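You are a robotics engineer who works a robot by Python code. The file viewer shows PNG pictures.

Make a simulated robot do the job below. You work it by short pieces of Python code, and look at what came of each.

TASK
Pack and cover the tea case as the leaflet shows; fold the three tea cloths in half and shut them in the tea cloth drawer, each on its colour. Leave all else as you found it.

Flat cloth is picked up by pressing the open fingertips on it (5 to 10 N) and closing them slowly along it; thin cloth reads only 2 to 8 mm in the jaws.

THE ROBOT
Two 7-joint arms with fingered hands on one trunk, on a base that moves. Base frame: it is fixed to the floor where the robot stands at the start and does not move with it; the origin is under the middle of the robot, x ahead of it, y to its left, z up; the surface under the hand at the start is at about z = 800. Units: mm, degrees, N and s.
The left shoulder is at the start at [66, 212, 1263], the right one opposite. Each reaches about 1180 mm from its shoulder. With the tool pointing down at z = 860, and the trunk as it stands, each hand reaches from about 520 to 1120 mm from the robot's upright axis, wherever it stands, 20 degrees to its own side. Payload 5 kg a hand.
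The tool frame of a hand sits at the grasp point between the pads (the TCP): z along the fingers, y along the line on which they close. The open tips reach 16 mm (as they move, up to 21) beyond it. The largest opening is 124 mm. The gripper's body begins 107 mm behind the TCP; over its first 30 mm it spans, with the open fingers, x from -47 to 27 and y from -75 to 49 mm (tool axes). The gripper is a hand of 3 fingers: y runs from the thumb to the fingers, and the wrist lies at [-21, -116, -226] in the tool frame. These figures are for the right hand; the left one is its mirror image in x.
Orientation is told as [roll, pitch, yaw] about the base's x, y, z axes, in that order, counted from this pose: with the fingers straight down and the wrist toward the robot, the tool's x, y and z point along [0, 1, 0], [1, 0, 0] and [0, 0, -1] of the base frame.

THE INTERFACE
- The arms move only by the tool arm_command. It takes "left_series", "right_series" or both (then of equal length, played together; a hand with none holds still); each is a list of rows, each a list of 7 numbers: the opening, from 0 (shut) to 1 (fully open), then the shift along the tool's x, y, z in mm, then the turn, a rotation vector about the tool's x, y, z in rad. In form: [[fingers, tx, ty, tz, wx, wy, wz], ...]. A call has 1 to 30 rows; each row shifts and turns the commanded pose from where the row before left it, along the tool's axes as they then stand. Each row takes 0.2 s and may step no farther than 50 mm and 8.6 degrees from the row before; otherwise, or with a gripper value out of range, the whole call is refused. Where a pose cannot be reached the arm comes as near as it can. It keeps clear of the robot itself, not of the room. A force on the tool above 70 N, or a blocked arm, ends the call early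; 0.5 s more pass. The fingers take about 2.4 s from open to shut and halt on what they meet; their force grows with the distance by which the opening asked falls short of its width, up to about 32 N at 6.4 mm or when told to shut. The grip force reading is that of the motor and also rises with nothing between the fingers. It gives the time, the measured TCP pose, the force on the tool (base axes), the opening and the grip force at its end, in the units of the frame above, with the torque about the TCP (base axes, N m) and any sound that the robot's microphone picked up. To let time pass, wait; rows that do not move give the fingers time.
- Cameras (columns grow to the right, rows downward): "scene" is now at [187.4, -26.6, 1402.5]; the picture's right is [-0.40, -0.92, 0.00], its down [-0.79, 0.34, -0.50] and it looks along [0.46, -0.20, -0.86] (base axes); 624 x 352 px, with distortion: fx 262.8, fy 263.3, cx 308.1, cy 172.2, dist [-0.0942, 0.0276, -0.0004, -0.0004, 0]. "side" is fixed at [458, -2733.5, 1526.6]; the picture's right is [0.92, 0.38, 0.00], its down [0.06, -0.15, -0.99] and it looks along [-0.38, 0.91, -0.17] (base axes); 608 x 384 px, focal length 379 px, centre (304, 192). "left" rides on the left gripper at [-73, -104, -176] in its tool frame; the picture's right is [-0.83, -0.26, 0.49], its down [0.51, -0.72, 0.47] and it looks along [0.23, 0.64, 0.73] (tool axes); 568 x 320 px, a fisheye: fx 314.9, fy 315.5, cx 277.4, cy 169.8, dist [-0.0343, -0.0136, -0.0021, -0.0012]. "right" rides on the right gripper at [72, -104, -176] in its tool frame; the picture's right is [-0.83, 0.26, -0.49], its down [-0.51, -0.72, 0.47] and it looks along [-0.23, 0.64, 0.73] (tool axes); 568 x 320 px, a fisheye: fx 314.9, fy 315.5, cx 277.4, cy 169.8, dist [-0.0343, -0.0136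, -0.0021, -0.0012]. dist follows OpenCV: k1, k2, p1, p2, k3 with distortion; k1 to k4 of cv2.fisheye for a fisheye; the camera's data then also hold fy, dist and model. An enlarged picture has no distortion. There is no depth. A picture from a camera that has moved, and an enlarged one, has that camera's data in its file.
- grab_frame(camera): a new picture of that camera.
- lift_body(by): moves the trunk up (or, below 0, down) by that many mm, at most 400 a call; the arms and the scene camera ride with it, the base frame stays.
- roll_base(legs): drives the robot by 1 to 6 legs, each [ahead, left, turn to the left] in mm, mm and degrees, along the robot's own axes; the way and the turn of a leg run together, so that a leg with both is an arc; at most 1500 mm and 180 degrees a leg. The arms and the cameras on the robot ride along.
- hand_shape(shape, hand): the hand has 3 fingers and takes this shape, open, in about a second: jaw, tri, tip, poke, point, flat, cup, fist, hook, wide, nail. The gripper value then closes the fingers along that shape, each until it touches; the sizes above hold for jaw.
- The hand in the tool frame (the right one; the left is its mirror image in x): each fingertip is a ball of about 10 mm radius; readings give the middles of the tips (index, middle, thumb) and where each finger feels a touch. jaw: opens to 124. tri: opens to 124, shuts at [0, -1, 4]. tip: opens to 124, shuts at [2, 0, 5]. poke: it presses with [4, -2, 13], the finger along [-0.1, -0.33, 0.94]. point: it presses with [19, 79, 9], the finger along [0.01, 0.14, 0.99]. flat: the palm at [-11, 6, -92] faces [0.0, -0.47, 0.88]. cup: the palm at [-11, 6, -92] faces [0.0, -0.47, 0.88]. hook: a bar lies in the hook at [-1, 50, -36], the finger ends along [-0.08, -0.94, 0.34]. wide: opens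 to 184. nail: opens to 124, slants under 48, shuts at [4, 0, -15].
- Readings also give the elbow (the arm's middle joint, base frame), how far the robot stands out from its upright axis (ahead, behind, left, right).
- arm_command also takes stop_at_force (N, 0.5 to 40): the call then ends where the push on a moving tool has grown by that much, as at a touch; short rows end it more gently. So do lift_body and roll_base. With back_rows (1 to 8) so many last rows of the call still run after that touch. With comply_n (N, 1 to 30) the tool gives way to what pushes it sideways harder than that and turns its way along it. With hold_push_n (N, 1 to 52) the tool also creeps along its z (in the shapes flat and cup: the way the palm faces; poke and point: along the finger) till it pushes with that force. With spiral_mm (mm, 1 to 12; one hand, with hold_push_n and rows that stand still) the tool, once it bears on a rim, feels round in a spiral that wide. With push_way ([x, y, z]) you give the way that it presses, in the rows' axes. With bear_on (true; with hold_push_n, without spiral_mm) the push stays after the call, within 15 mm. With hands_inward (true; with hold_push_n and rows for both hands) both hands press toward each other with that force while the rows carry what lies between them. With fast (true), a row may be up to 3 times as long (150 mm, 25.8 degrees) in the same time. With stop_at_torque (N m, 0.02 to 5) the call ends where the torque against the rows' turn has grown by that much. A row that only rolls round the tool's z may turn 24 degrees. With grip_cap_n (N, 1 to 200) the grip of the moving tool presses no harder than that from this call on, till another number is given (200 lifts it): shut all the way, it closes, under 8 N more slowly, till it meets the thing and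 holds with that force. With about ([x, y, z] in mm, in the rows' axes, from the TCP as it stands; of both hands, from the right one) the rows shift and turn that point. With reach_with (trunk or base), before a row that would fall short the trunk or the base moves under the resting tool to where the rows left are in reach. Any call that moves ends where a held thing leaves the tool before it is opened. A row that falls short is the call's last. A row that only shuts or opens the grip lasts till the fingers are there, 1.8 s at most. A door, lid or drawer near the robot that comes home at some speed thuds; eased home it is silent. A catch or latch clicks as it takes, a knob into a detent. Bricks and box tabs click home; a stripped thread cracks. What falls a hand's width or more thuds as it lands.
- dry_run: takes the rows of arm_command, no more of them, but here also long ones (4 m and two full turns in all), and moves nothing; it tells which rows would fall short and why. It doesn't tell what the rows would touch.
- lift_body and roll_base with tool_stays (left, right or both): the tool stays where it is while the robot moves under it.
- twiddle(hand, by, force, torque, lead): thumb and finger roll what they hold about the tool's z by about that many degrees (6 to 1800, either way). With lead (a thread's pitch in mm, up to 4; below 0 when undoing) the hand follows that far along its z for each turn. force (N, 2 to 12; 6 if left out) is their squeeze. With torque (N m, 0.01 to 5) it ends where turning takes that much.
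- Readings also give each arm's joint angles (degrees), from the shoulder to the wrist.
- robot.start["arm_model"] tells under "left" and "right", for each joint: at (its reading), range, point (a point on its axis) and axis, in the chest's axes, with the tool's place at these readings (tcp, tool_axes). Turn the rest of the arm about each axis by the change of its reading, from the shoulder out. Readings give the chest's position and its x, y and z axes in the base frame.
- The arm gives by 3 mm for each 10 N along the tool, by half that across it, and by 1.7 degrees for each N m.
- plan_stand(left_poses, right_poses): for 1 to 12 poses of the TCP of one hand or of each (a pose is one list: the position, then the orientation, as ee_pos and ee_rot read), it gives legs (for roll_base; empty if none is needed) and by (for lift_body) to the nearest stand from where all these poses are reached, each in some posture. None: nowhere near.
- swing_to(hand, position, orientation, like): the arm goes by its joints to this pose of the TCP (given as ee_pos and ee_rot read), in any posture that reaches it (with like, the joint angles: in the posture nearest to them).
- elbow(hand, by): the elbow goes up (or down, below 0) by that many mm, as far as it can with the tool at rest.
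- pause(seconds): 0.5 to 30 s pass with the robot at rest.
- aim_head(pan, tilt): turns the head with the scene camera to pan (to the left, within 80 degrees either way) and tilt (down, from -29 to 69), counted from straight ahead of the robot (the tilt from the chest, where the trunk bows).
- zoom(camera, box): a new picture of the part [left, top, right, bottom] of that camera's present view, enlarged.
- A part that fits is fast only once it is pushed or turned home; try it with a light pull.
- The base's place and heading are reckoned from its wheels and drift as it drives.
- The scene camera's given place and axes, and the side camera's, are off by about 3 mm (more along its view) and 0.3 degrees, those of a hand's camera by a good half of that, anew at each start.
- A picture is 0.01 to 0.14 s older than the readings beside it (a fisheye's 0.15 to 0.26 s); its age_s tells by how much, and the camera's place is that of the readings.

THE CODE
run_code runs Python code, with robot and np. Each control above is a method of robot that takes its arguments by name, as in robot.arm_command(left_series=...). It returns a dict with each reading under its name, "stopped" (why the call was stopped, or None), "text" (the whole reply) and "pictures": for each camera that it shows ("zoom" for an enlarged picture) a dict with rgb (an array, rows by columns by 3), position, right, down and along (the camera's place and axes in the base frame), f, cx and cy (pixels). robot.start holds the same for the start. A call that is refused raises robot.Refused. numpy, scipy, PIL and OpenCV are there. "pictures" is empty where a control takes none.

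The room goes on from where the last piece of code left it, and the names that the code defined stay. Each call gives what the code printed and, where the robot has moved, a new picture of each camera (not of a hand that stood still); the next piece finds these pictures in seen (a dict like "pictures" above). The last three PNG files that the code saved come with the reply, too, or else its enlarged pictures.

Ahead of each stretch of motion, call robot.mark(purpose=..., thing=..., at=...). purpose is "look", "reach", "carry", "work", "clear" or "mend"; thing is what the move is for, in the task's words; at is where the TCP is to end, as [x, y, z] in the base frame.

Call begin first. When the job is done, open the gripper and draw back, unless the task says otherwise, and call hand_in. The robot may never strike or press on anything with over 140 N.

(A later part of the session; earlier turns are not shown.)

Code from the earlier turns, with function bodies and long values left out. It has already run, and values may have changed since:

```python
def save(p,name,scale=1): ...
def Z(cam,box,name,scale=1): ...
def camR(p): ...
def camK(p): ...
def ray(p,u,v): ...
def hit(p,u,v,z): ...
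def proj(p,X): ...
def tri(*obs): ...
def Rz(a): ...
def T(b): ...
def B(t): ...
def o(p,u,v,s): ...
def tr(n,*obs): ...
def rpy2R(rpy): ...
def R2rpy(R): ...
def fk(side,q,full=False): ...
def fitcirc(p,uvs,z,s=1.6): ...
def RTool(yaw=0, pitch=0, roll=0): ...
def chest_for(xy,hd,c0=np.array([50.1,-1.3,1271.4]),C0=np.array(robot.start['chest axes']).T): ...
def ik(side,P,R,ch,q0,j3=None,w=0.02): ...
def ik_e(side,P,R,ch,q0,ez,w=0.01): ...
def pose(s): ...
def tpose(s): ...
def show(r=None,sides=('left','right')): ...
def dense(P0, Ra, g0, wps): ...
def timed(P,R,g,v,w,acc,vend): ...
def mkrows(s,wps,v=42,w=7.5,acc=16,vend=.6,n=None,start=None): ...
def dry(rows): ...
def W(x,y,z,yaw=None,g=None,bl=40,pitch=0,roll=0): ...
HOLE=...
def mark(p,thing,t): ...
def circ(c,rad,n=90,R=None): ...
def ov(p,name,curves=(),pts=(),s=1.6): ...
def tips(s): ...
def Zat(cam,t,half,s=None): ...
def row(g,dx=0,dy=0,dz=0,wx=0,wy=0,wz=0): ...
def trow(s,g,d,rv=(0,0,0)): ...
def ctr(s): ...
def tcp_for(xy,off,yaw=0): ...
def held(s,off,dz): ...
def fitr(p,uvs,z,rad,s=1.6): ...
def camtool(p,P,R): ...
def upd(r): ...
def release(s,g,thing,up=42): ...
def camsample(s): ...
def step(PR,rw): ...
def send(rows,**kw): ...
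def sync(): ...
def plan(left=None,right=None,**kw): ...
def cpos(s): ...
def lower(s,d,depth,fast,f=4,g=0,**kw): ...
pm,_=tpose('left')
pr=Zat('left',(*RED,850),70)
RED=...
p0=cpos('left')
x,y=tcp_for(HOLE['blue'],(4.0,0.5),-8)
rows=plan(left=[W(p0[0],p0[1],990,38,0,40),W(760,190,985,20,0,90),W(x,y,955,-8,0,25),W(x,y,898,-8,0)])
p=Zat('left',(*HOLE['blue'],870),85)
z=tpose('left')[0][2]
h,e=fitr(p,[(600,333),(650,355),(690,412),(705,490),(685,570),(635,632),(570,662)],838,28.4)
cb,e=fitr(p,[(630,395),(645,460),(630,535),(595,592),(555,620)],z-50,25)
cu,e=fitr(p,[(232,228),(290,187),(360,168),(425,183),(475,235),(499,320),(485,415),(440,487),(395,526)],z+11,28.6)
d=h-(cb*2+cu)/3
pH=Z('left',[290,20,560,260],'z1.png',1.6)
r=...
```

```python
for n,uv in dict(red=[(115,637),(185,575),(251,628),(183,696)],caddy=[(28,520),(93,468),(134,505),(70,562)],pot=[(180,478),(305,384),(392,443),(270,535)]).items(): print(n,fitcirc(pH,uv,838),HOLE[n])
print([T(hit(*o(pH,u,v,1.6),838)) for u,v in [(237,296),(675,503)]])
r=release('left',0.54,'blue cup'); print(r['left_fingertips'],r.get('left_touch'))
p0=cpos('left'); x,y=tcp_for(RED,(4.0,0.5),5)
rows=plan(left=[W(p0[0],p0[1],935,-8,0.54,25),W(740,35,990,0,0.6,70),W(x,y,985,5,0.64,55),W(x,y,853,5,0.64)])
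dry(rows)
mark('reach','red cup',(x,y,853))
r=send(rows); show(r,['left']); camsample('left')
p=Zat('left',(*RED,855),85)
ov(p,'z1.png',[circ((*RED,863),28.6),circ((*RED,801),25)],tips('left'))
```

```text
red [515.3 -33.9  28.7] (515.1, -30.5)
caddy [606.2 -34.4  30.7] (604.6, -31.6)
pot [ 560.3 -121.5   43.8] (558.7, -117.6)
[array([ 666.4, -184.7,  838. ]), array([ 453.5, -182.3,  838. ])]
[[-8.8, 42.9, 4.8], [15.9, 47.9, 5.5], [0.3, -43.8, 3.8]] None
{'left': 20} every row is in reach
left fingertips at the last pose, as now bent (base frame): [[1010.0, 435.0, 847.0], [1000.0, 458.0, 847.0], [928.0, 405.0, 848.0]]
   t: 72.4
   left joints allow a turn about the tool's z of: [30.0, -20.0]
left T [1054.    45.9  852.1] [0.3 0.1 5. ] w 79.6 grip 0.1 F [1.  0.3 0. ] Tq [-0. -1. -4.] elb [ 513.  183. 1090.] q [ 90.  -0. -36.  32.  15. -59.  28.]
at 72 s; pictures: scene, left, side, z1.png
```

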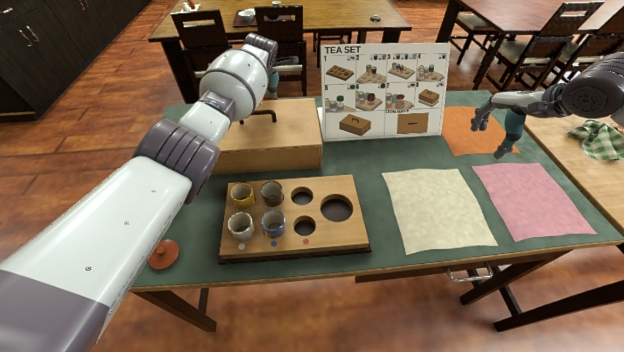

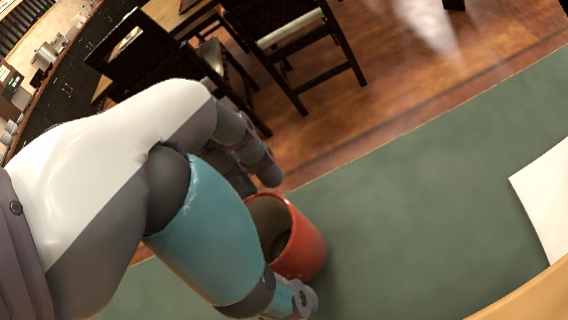

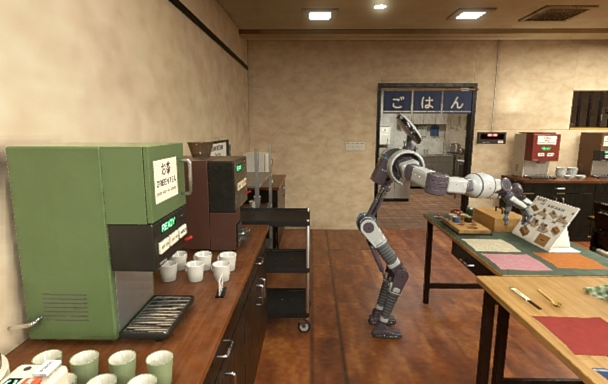

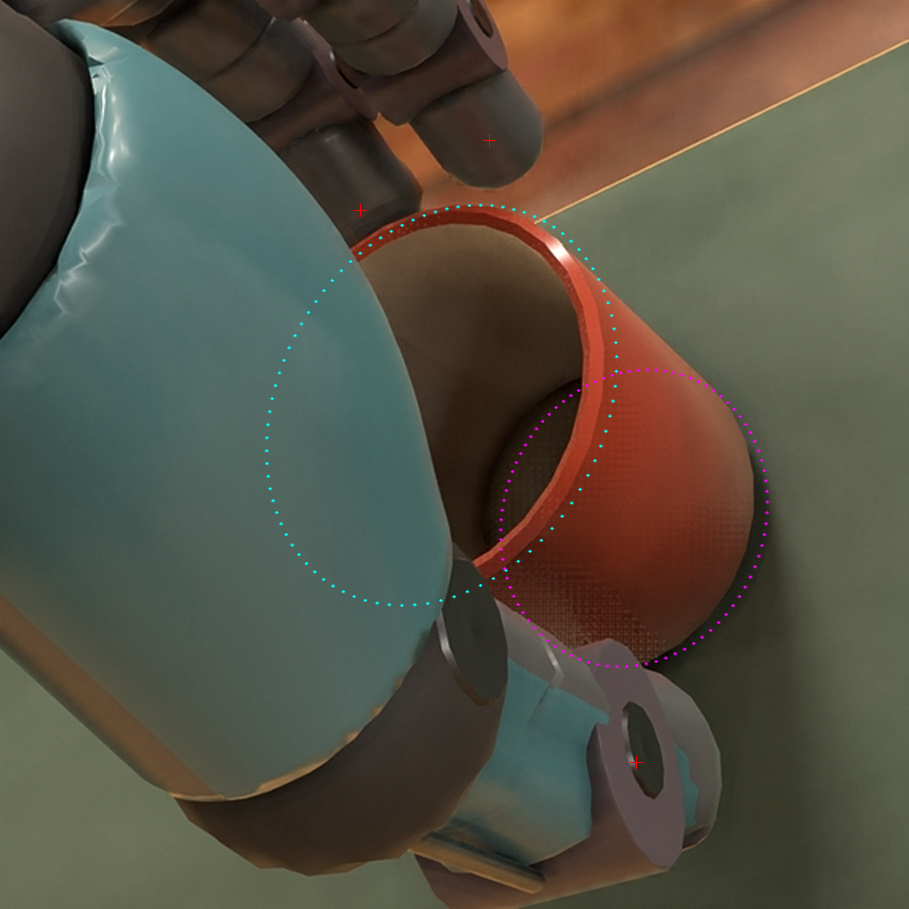

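```python
r=send({'left':[trow('left',0.62,(1,3.5,0)),row(0)]},grip_cap_n=7); show(r,['left']); print(r.get('left_touch'))
HL=dict(red=np.array([515.3,-33.9]),caddy=np.array([606.0,-34.5]),pot=np.array([560.0,-121.3]))
p0=cpos('left'); x,y=tcp_for(HL['red'],(2.7,0.5),-8)
rows=plan(left=[W(p0[0],p0[1],1010,5,0,60),W(800,0,1010,0,0,90),W(x,y,950,-8,0,25),W(x,y,898,-8,0)])
dry(rows)
mark('carry','red cup',(x,y,864))
r=send(rows); show(r,['left']); camsample('left')
p=Zat('left',(*HL['red'],870),85)
z=tpose('left')[0][2]
ov(p,'z1.png',[circ((*HL['red'],z+11),28.6),circ((*HL['red'],z-51),25)]+[circ((*HL[k],838),28.4) for k in ('red',)],tips('left'))
```

```text
t: 74.5
   left joints allow a turn about the tool's z of: [30.0, -20.0]
left T [1054.    49.7  851.8] [0.3 0.2 5.1] w 47.5 grip 7.3 F [-0.3  0.   0.6] Tq [-2. -6. -1.] elb [ 515.  184. 1089.] q [ 90.   0. -36.  33.  15. -59.  28.]
[[-6.5, 22.7, 3.7], [12.1, 23.0, 4.4], [2.7, -29.4, 2.9]]
{'left': 21} every row is in reach
left fingertips at the last pose, as now bent (base frame): [[526.0, 150.0, 893.0], [521.0, 173.0, 894.0], [458.0, 142.0, 894.0]]
   t: 79.3
   left joints allow a turn about the tool's z of: [260.0, -10.0]
left T [514.3 -39.3 897.8] [ 0.1  0.2 -7.8] w 46.4 grip 7.0 F [-0.9  0.4 -0.6] Tq [2. 2. 0.] elb [316. 363. 885.] q [  56.   22.  -54.  135.   10. -110.   55.]
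at 79 s; pictures: scene, left, side, z1.png
```

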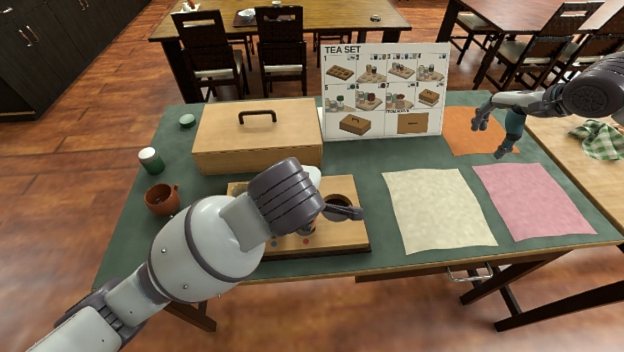

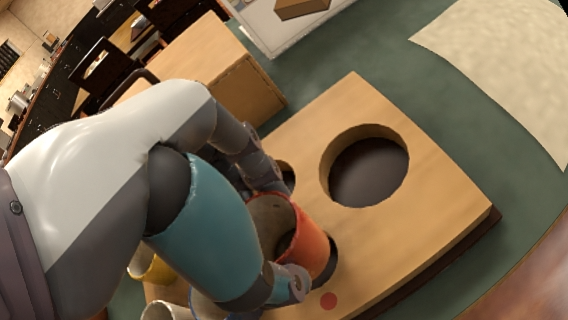

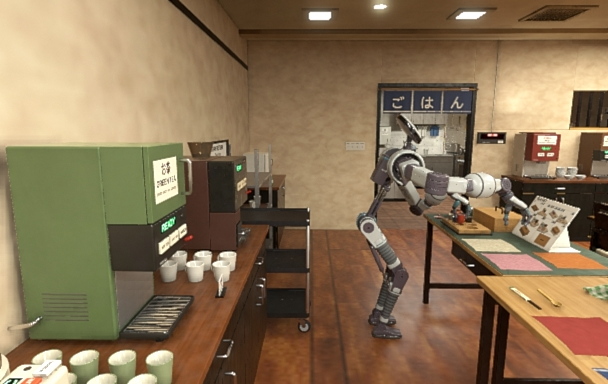

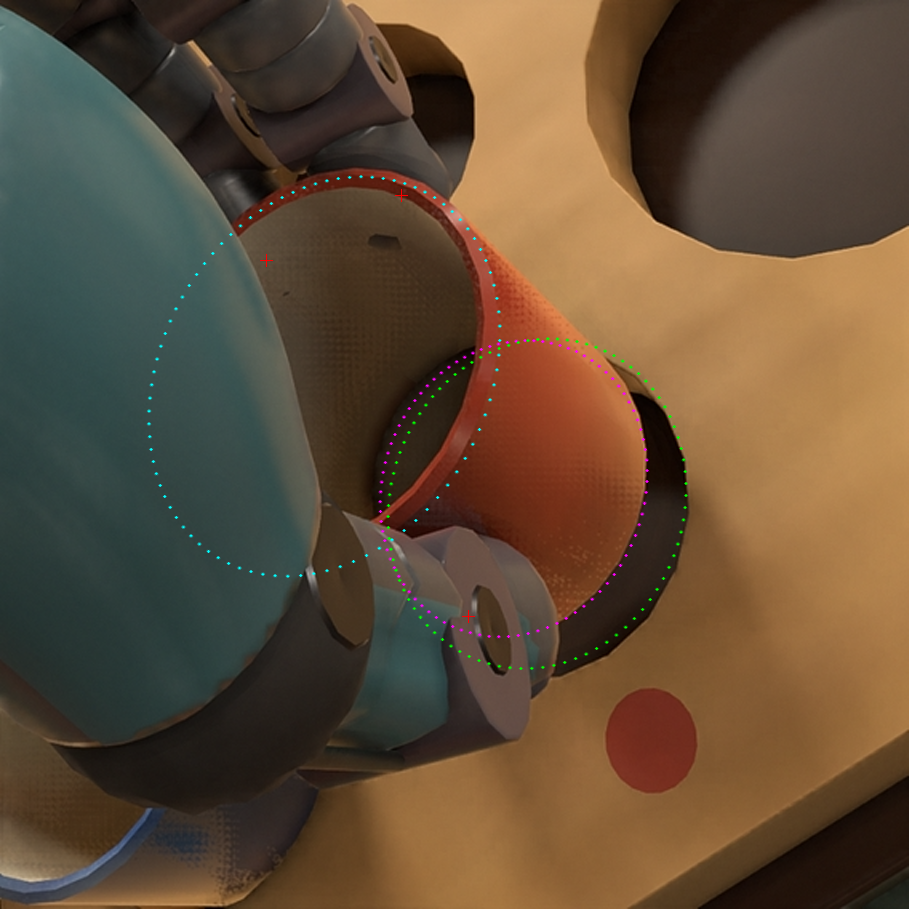

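```python
h,e=fitr(p,[(612,357),(660,397),(683,450),(688,500),(677,572),(640,630),(600,660),(560,675)],838,28.4); print(h,e)
cb,e=fitr(p,[(632,400),(647,465),(635,535),(600,590),(565,618)],z-50,25); print(cb,e)
d=h-cb; print(d)
r=lower('left',d,38,25); show(r,['left'])
```

```text
[513.4 -33.9] 0.56
[515.  -34.5] 0.21
[-1.5  0.6]
STOPPED stopped in row 12 (left hand): the force on the tool changed by as much as was asked; the commanded pose now lies on the row's line, as far along as the tool got
   t: 82.3
   left joints allow a turn about the tool's z of: [260.0, -10.0]
   stopped in row 12 (left hand): the force on the tool changed by as much as was asked; the commanded pose now lies on the row's line, as far along as the tool got
left T [513.6 -38.  862.7] [ 0.1  0.1 -7.8] w 46.1 grip 6.9 F [0.6 0.2 0. ] Tq [-2. -5. -1.] elb [297. 373. 878.] q [  53.   24.  -56.  133.    8. -105.   56.]
at 82 s; pictures: scene, left, side
```

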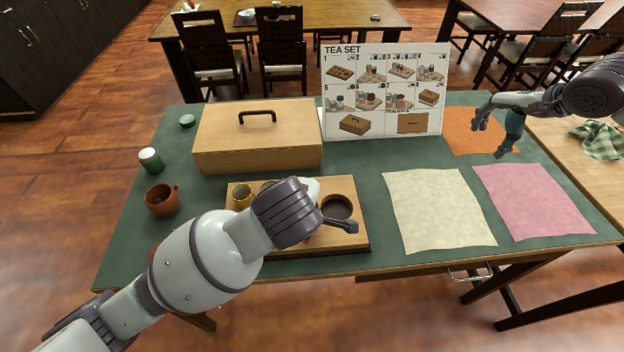

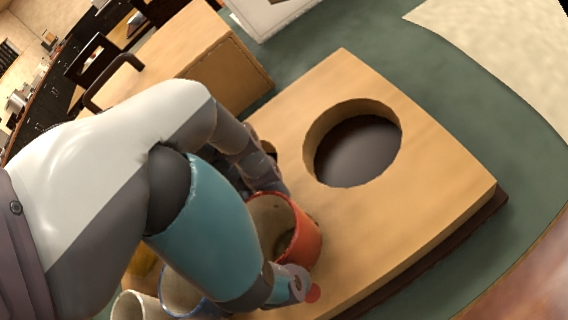

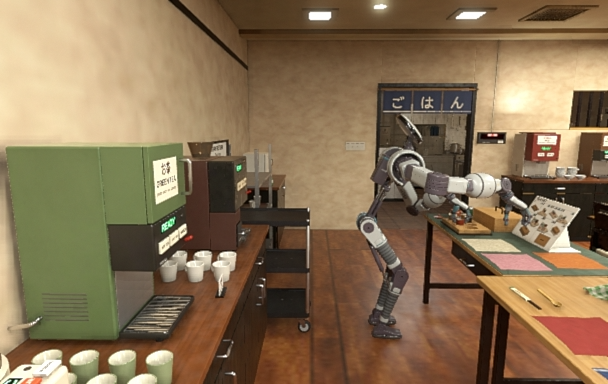

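```python
r=release('left',0.54,'red cup'); print(r.get('left_touch'))
CAD=np.array([773.5,421.5])
p0=cpos('left'); x,y=tcp_for(CAD,(3.0,0.5),0)
rows=plan(left=[W(p0[0],p0[1],935,-8,0.54,25),W(630,260,960,0,0.6,100),W(x,y,945,0,0.66,30),W(x,y,864,0,0.66)])
dry(rows)
mark('reach','tea caddy',(x,y,864))
r=send(rows); show(r,['left']); camsample('left')
p=Zat('left',(*CAD,855),85)
ov(p,'z1.png',[circ((*CAD,871),25.5),circ((*CAD,850),29),circ((*CAD,800),29)],tips('left'))
pc=Zat('left',(991,361,815),45); save(pc,'z2.png',1.6)
```

```text
None
{'left': 19} every row is in reach
left fingertips at the last pose, as now bent (base frame): [[614.0, 677.0, 859.0], [605.0, 700.0, 860.0], [529.0, 653.0, 860.0]]
   t: 87.9
   left joints allow a turn about the tool's z of: [190.0, -80.0]
left T [773.6 418.7 865.1] [ 0.1  0.1 -0.1] w 81.8 grip 0.0 F [0.7 0.2 0.5] Tq [ 0. -4.  1.] elb [245. 562. 990.] q [ 51.  49. -19.  98.  42. -71.  20.]
at 88 s; pictures: scene, left, side, z1.png, z2.png
```

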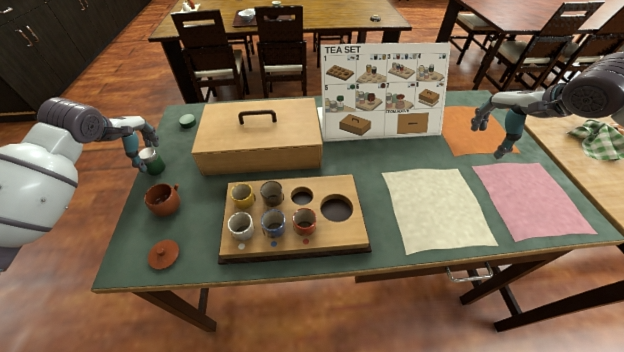

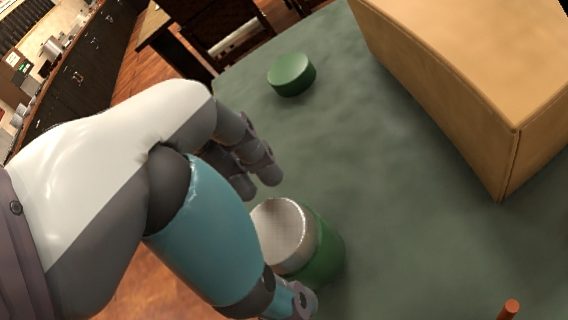

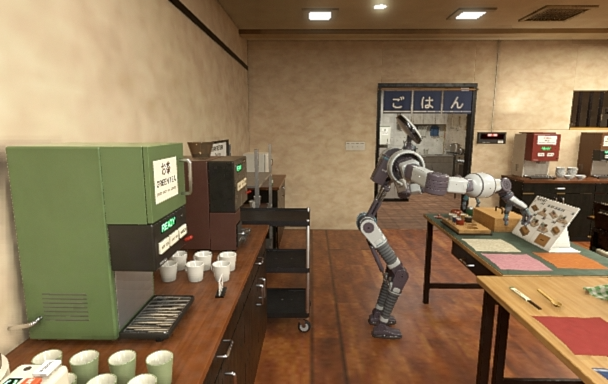

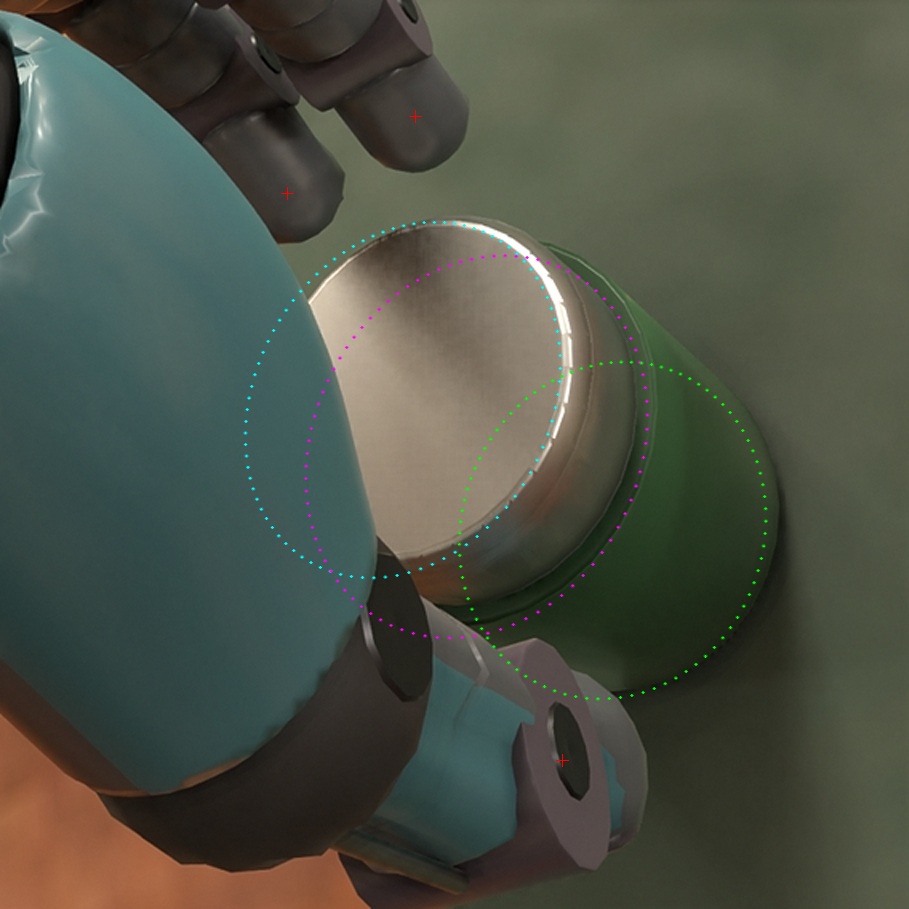

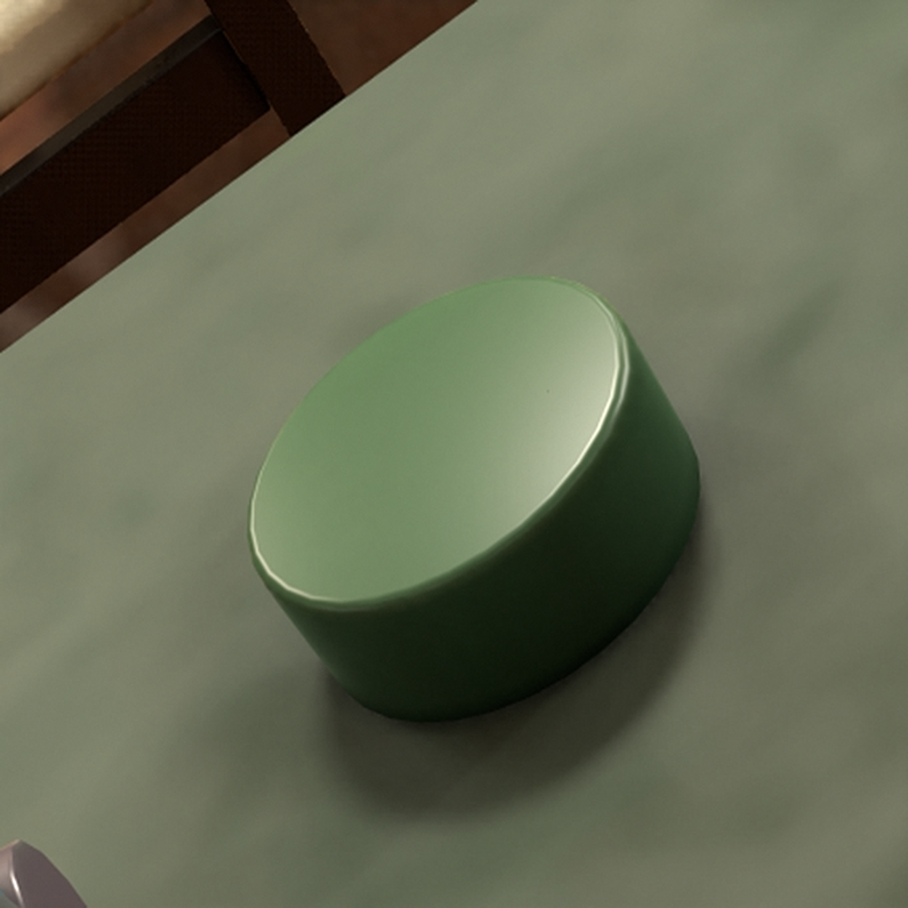

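```python
print('caddy',fitcirc(p,[(548,243),(612,278),(650,350),(650,440),(615,540),(555,597),(480,625)],850),fitcirc(p,[(760,432),(779,510),(755,610),(690,675),(625,692)],800))
for z in (820,822,824): print(z,'cap',fitcirc(pc,[(247,525),(290,415),(400,315),(525,275),(600,295),(632,370),(585,470),(450,575),(320,612)],z))
print(fitcirc(pc,[(365,707),(430,721),(530,697),(630,628),(700,490)],800))
r=send({'left':[trow('left',0.62,(0.5,-1.5,-0.5)),row(0)]},grip_cap_n=10); show(r,['left']); print(r['left_fingertips'],r.get('left_touch'))
p0=cpos('left'); x,y=tcp_for(HL['caddy']-[0.8,0],(2.7,0.5),-5)
rows=plan(left=[W(p0[0],p0[1],962,0,0,40),W(650,290,965,0,0,90),W(x,y,962,-5,0,22),W(x,y,910,-5,0)])
dry(rows)
mark('carry','tea caddy',(x,y,877))
r=send(rows); show(r,['left']); camsample('left')
p=Zat('left',(*HL['caddy'],875),85)
z=tpose('left')[0][2]
ov(p,'z1.png',[circ((*HL['caddy'],z-14.5),29),circ((*HL['caddy'],z-64.5),29),circ((*HL['caddy'],838),30.5)],tips('left'))
```

```text
caddy [775.2 420.2  29.9] [772.5 418.5  28.4]
820 cap [994.2 358.8  29. ]
822 cap [991.3 358.7  28.8]
824 cap [988.3 358.6  28.5]
[990.  358.6  28.7]
   t: 90.0
   left joints allow a turn about the tool's z of: [190.0, -80.0]
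left T [775.  417.  864.4] [ 0.1  0.  -0.1] w 49.2 grip 4.6 F [-0.2 -0.3  1.4] Tq [4. 1. 2.] elb [245. 560. 986.] q [ 51.  49. -19.  98.  42. -71.  20.]
[[-8.4, 32.3, 4.6], [15.3, 32.9, 4.8], [-0.4, -36.6, 3.4]] [[-6.8, 25.7, 9.4], [12.3, 25.7, 8.9], [1.2, -30.1, 9.0]]
{'left': 18} every row is in reach
left fingertips at the last pose, as now bent (base frame): [[609.0, 185.0, 905.0], [603.0, 207.0, 905.0], [541.0, 174.0, 907.0]]
   t: 94.2
   left joints allow a turn about the tool's z of: [250.0, -20.0]
left T [604.6 -36.9 910.2] [-0.1  0.2 -4.9] w 41.5 grip 10.2 F [-0.3  0.6 -0.9] Tq [ 2. -2.  0.] elb [356. 354. 908.] q [  61.   21.  -50.  125.   15. -105.   54.]
at 94 s; pictures: scene, left, side, z1.png
```

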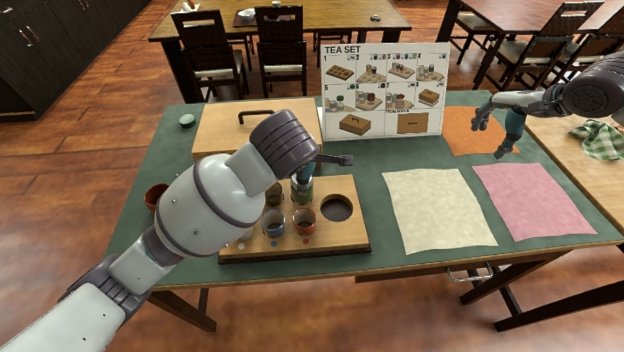

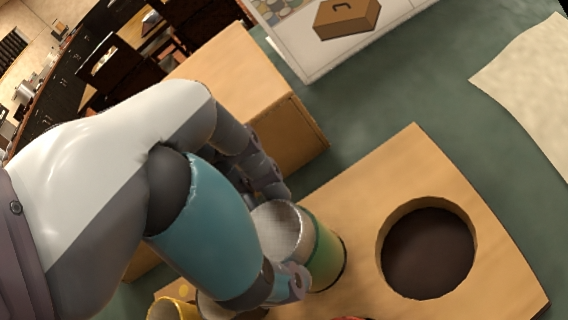

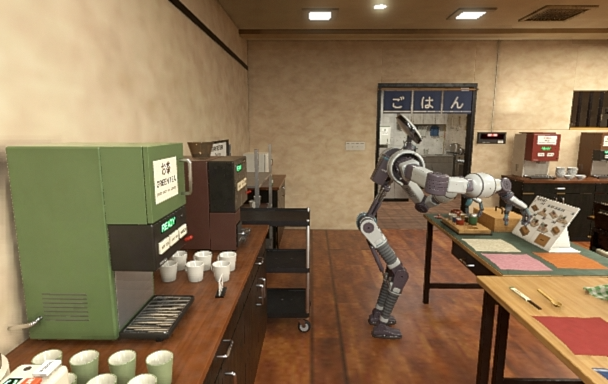

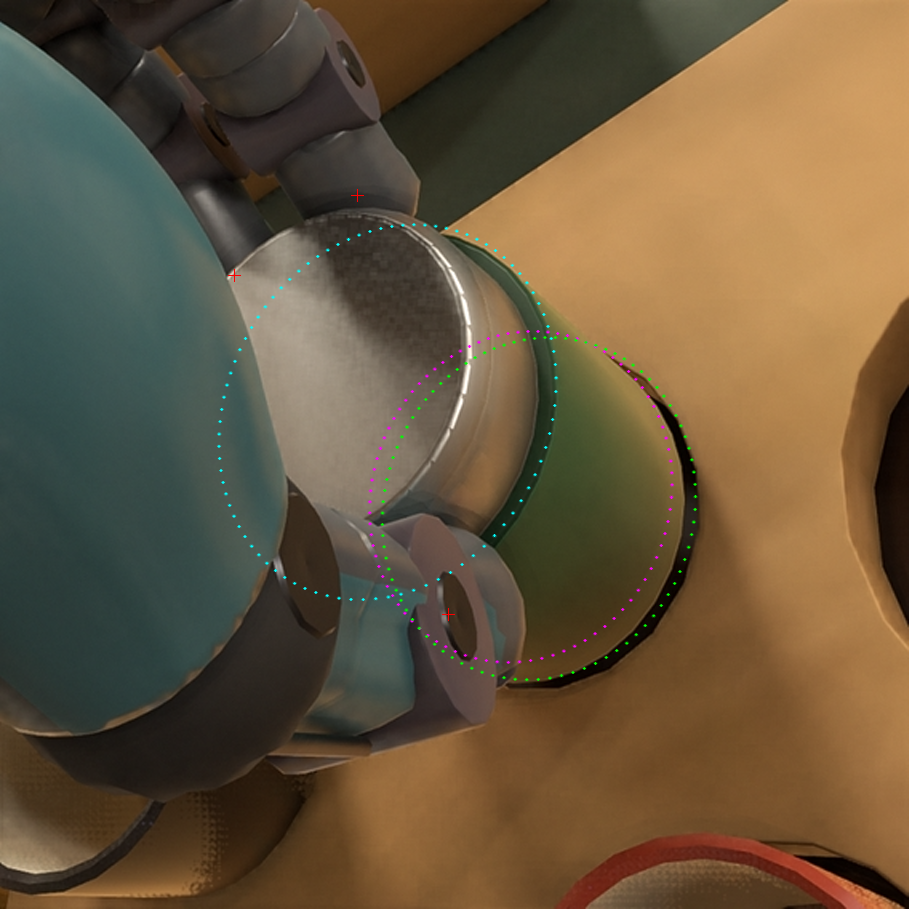

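```python
h,e=fitr(p,[(615,355),(665,400),(693,455),(699,520),(685,575),(650,637),(605,672),(555,688),(510,687)],838,30.5); print(h,e)
for dz in (0,-2,-4):
    print(dz,fitr(p,[(445,235),(500,262),(540,315),(557,390),(545,465),(500,540)],z-14.5+dz,29),fitr(p,[(650,395),(675,440),(684,500),(668,580),(630,642),(570,675),(515,684)],z-64.5+dz,28.8),
      fitcirc(p,[(228,275),(275,232),(350,210),(410,224),(455,275),(473,345),(460,420),(425,480),(380,515)],z+7+dz))
q=Zat('scene',(*HOLE['caddy'],865),40)
ov(q,'z2.png',[circ((*HOLE['caddy'],z-14.5),29),circ((*HOLE['caddy'],z-64.5),29),circ((*HOLE['caddy'],838),30.5)],tips('left'))
```

```text
[604.2 -34.6] 0.57
0 (array([604.6, -34. ]), 0.15) (array([601.6, -35.2]), 0.46) [602.8 -35.3  24.1]
-2 (array([605.7, -33.7]), 0.21) (array([602.3, -34.8]), 0.54) [604.1 -34.5  24.4]
-4 (array([606.7, -33.4]), 0.32) (array([602.9, -34.5]), 0.66) [605.4 -33.8  24.7]
at 94 s; pictures: z2.png
```

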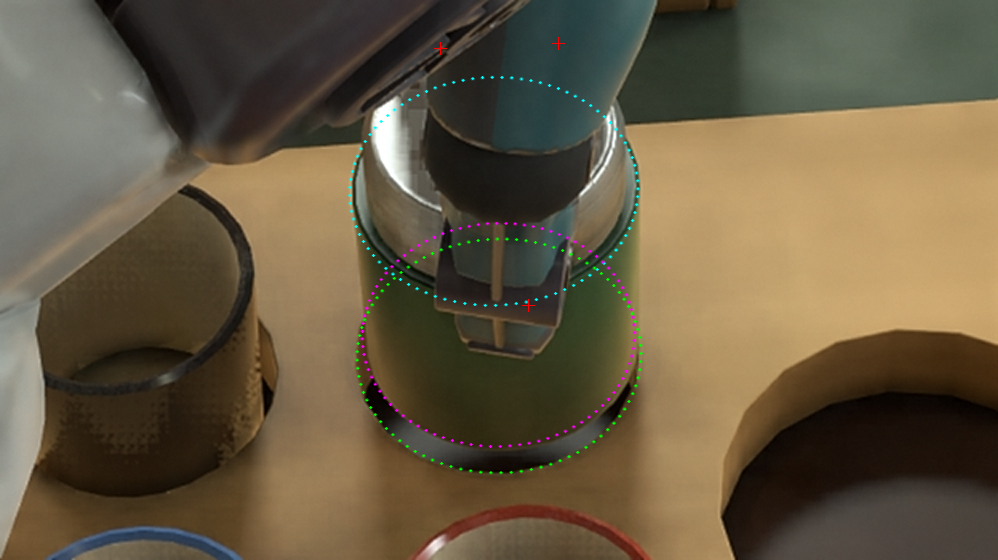

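```python
r=lower('left',(1.2,0,0),38,0,f=5); show(r,['left'])
```

```text
STOPPED stopped in row 18 (left hand): the force on the tool changed by as much as was asked; the commanded pose now lies on the row's line, as far along as the tool got
   t: 98.4
   left joints allow a turn about the tool's z of: [250.0, -20.0]
   stopped in row 18 (left hand): the force on the tool changed by as much as was asked; the commanded pose now lies on the row's line, as far along as the tool got
left T [605.3 -36.2 879.8] [-0.1  0.1 -4.9] w 42.3 grip 10.4 F [-1.2 -0.5  0.9] Tq [ 2. -2.  0.] elb [343. 356. 898.] q [  59.   22.  -52.  123.   13. -102.   54.]
at 98 s; pictures: scene, left, side
```

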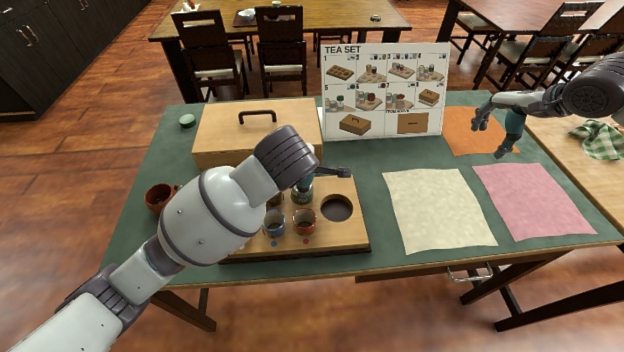

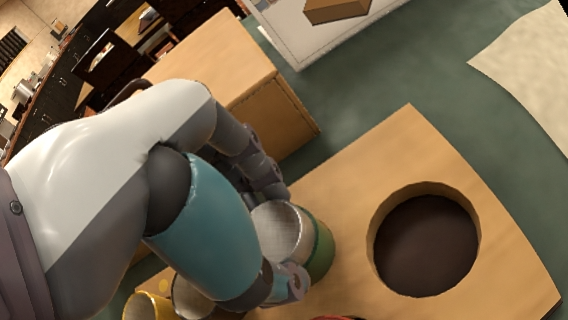

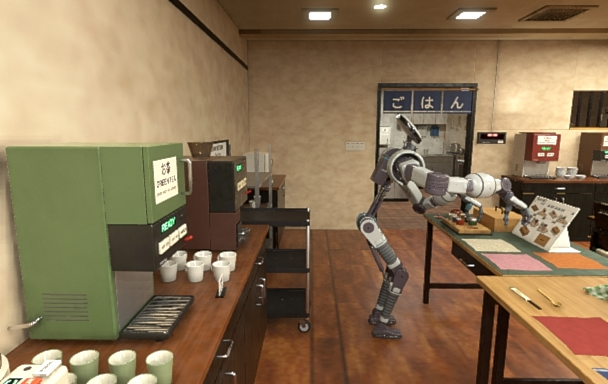

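```python
r=release('left',0.53,'tea caddy'); print(r.get('left_touch'))
pk=Zat('left',(*HL['caddy'],870),85)
ov(pk,'z2.png',[circ((604.5,-34.5,883),24.5),circ((604.5,-34.5,862),29),circ((604.5,-34.5,838),30.5)],tips('left'))
CAP=np.array([990.5,358.7])
p0=cpos('left'); x,y=tcp_for(CAP,(3.0,0.5),0)
rows=plan(left=[W(p0[0],p0[1],955,-5,0.53,30),W(780,260,975,0,0.6,120),W(x,y,930,0,0.66,45),W(x,y,821,0,0.66)])
dry(rows)
mark('reach','caddy cap',(x,y,818))
r=send(rows); show(r,['left']); camsample('left')
p=Zat('left',(*CAP,815),85)
ov(p,'z1.png',[circ((*CAP,822.5),28.8),circ((*CAP,800),28.8)],tips('left'))
```

```text
None
{'left': 21} every row is in reach
left fingertips at the last pose, as now bent (base frame): [[840.0, 696.0, 816.0], [830.0, 718.0, 816.0], [756.0, 672.0, 817.0]]
   t: 104.4
   left joints allow a turn about the tool's z of: [40.0, -80.0]
left T [992.  354.6 821.5] [ 0.3 -0.1 -0.4] w 83.4 grip 0.1 F [-0.4  0.1  0. ] Tq [ 1. -0.  0.] elb [ 434.  406. 1024.] q [ 78.  27. -32.  54.  36. -60.   8.]
at 104 s; pictures: scene, left, side, z2.png, z1.png
```

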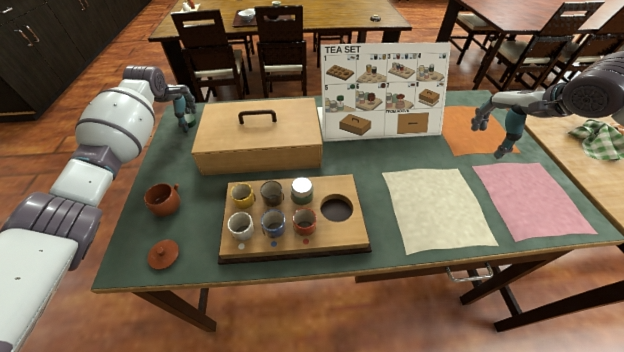

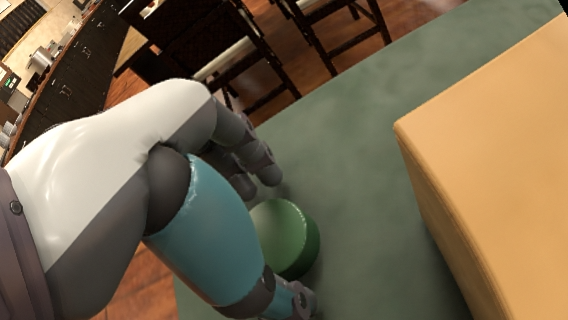

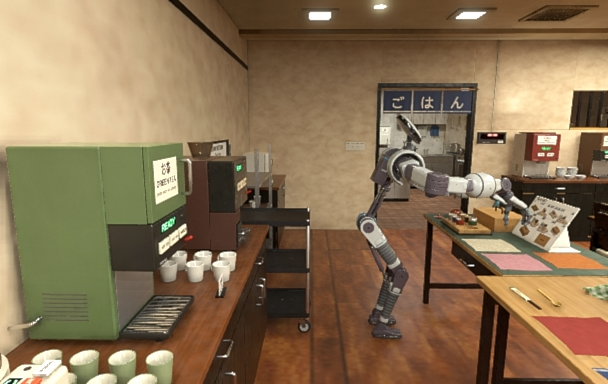

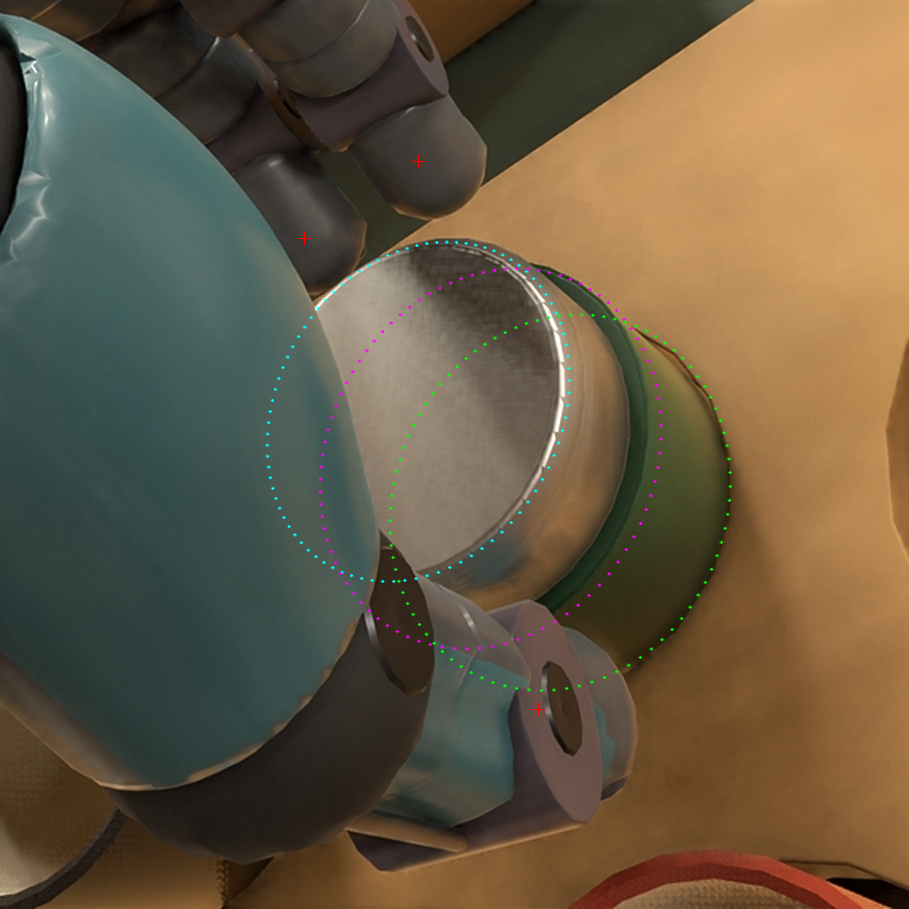

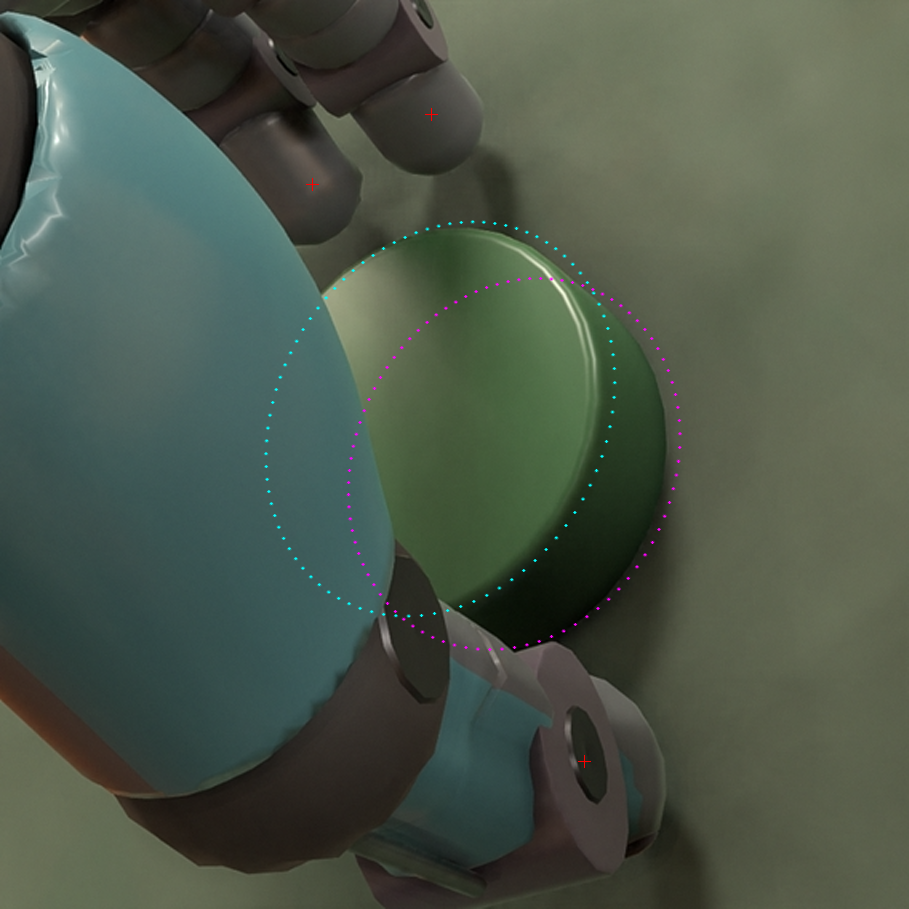

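```python
cc,e=fitr(p,[(322,295),(385,245),(460,226),(525,245),(575,290),(603,375),(590,470),(545,550),(480,600)],822,28.8); print(cc,e)
pm,_=tpose('left'); x,y=tcp_for(cc,(3.0,0.5),0); d=np.array([x,y,817.5])-pm; print(d)
r=send({'left':[trow('left',0.6,d),row(0),row(0)]},grip_cap_n=8); show(r,['left']); print(r['left_fingertips'],r.get('left_touch'))
zcap=tpose('left')[0][2]
pq=Zat('left',(*CAP,815),85); ov(pq,'z2.png',[circ((*cc,822.5),28.8),circ((*cc,800),28.8)],tips('left'))
if r['left_grip_force']>5:
    p0=cpos('left'); x,y=tcp_for((604.6,-34.3),(2.9,0.5),-5)
    rows=plan(left=[W(p0[0],p0[1],945,0,0,50),W(770,255,965,0,0,120),W(x,y,950,-5,0,25),W(x,y,909,-5,0)])
    mark('carry','caddy cap',(x,y,883))
    r=send(rows); show(r,['left']); camsample('left')
    z=tpose('left')[0][2]; K=(604.6,-34.3)
    p=Zat('left',(*K,895),85)
    ov(p,'z1.png',[circ((*K,z-zcap+822.5),28.8),circ((*K,z-zcap+800),28.8),circ((*K,865),29)],tips('left'))
    q=Zat('scene',(*HOLE['caddy'],885),40)
    ov(q,'z3.png',[circ((*HOLE['caddy'],z-zcap+822.5),28.8),circ((*HOLE['caddy'],z-zcap+800),28.8),circ((*HOLE['caddy'],865),29)])
```

```text
[990.7 360.6] 0.62
[-1.8  3.1 -4. ]
   t: 106.6
   left joints allow a turn about the tool's z of: [40.0, -80.0]
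left T [990.5 358.3 818.7] [ 0.3 -0.1 -0.4] w 49.2 grip 8.3 F [0.4 0.  0.2] Tq [ 3.  1. -1.] elb [ 431.  411. 1022.] q [ 77.  27. -32.  54.  36. -60.   8.]
[[-7.9, 33.1, 4.7], [15.0, 32.2, 3.8], [0.6, -38.6, 4.4]] [[-8.4, 26.1, 4.5], [11.8, 24.8, 3.5], [-1.4, -29.9, 2.7]]
   t: 111.1
   left joints allow a turn about the tool's z of: [250.0, -20.0]
left T [601.7 -37.7 909.4] [ 0.3  0.1 -5.1] w 48.2 grip 8.8 F [ 0.2 -0.1 -0.3] Tq [-3.  1.  2.] elb [355. 345. 908.] q [  61.   20.  -50.  125.   14. -106.   53.]
at 111 s; pictures: scene, left, side, z2.png, z1.png, z3.png
```

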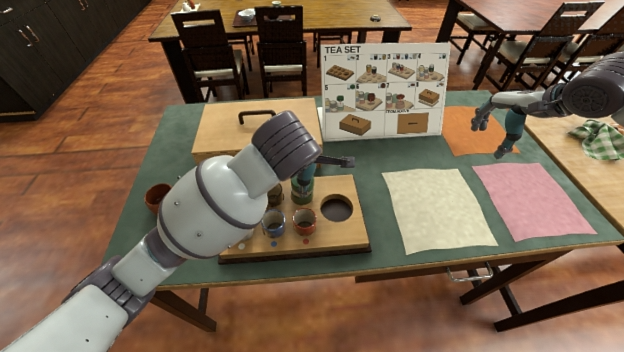

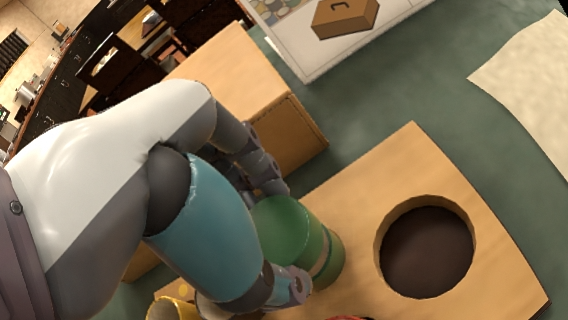

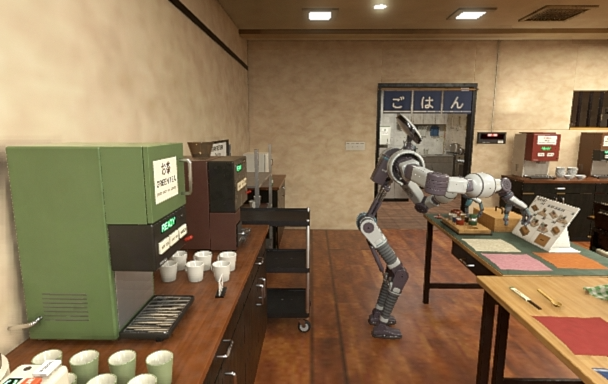

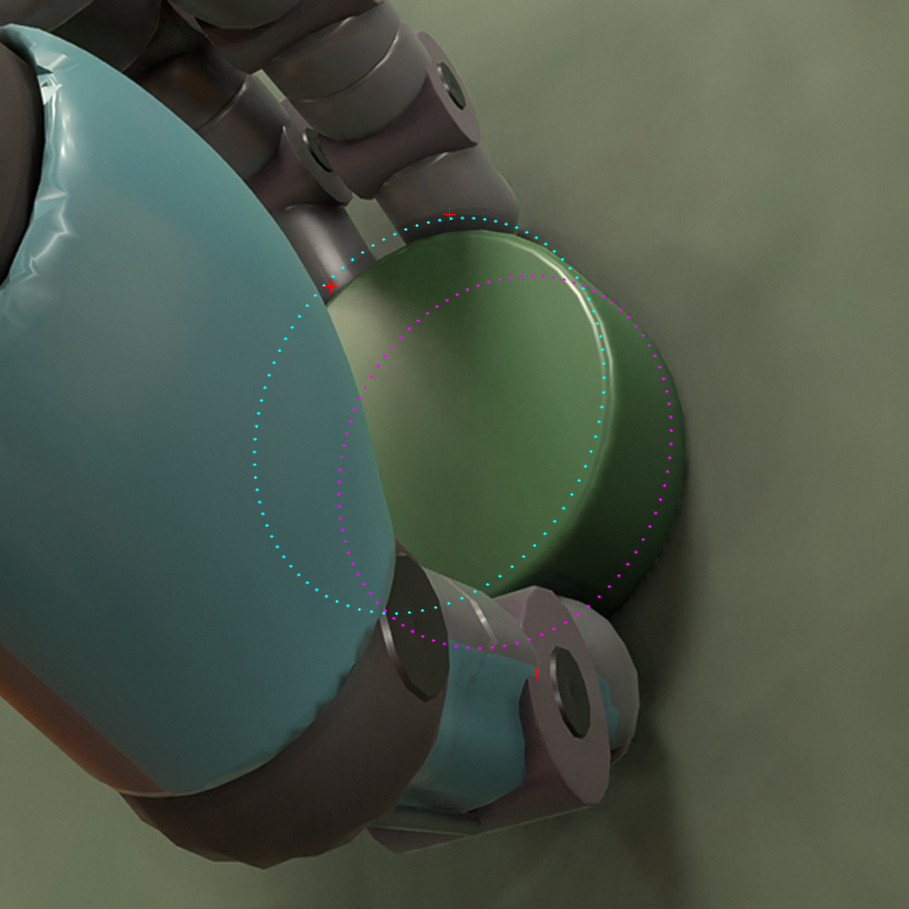

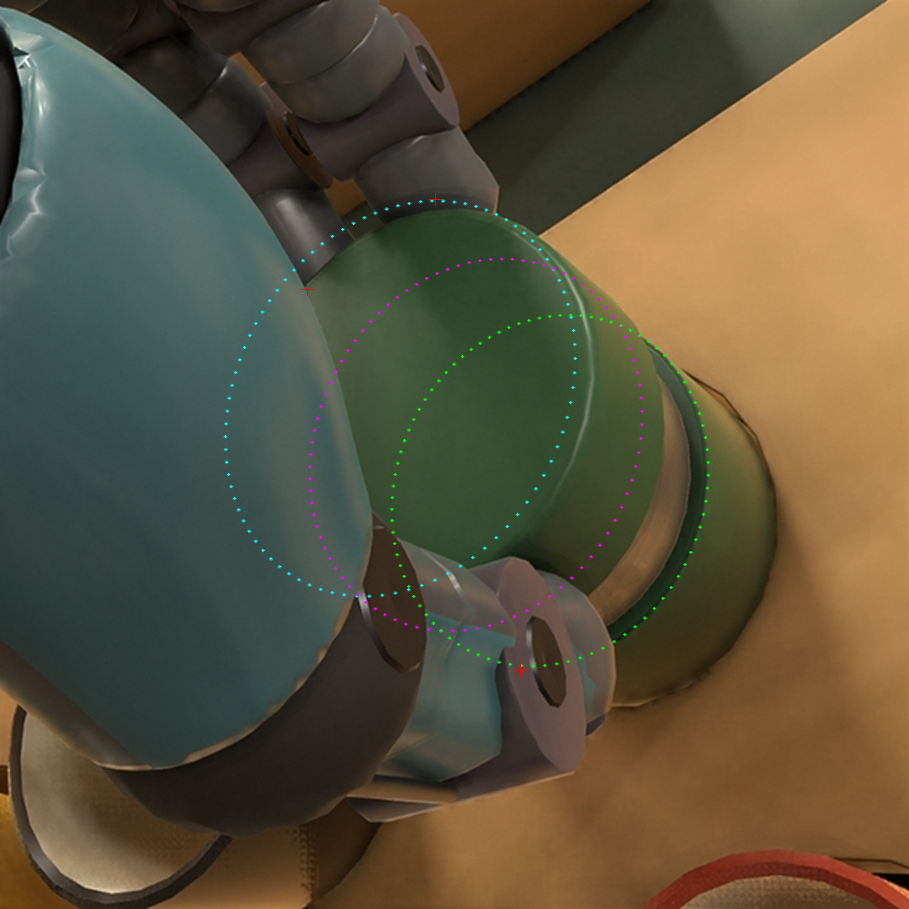

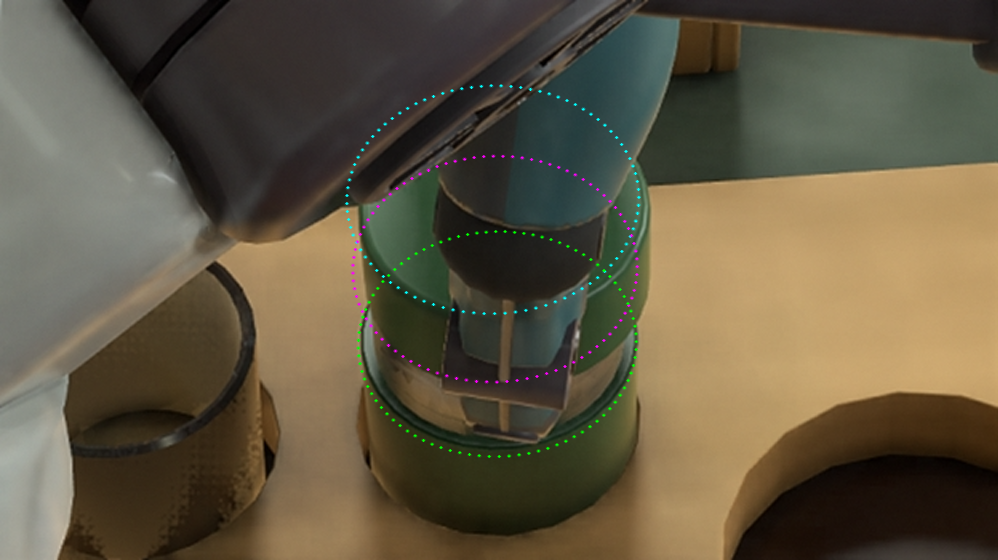

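```python
cb,e=fitr(p,[(640,335),(660,385),(664,440),(648,510),(620,560),(592,592)],z-zcap+800,28.8); print(cb,e)
ct,e=fitr(p,[(310,283),(370,230),(450,206),(520,225),(570,275),(597,365),(582,460),(535,540)],z-zcap+822,28.8); print(ct,e)
sh,e=fitr(p,[(650,342),(690,390),(709,470),(695,545),(660,605),(615,643)],865,29); print(sh,e)
d=sh-(cb+ct)/2; print(d)
rows=[trow('left',0,(d[0],d[1],-1))]+[trow('left',0,(0,0,-2))]*15
r=send({'left':rows},stop_at_force=5); show(r,['left'])
z=tpose('left')[0][2]
q=Zat('scene',(*HOLE['caddy'],880),40); save(q,'z1.png',1.6)
p=Zat('left',(*K,880),85); ov(p,'z2.png',[circ((*K,z-zcap+822.5),28.8),circ((*K,z-zcap+800),28.8),circ((*K,865),29)])
```

```text
[601.3 -36.5] 0.03
[601.5 -36.4] 0.53
[604.3 -34.4] 0.08
[2.9 2. ]
STOPPED stopped in row 14 (left hand): the force on the tool changed by as much as was asked; the commanded pose now lies on the row's line, as far along as the tool got
   t: 114.5
   left joints allow a turn about the tool's z of: [250.0, -20.0]
   stopped in row 14 (left hand): the force on the tool changed by as much as was asked; the commanded pose now lies on the row's line, as far along as the tool got
left T [605.6 -35.3 886.6] [ 0.2  0.1 -5.2] w 48.2 grip 8.4 F [ 0.8 -0.1  1.1] Tq [ 1. -3.  1.] elb [345. 356. 898.] q [  59.   21.  -51.  124.   13. -103.   52.]
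at 114 s; pictures: scene, left, side, z1.png, z2.png
```

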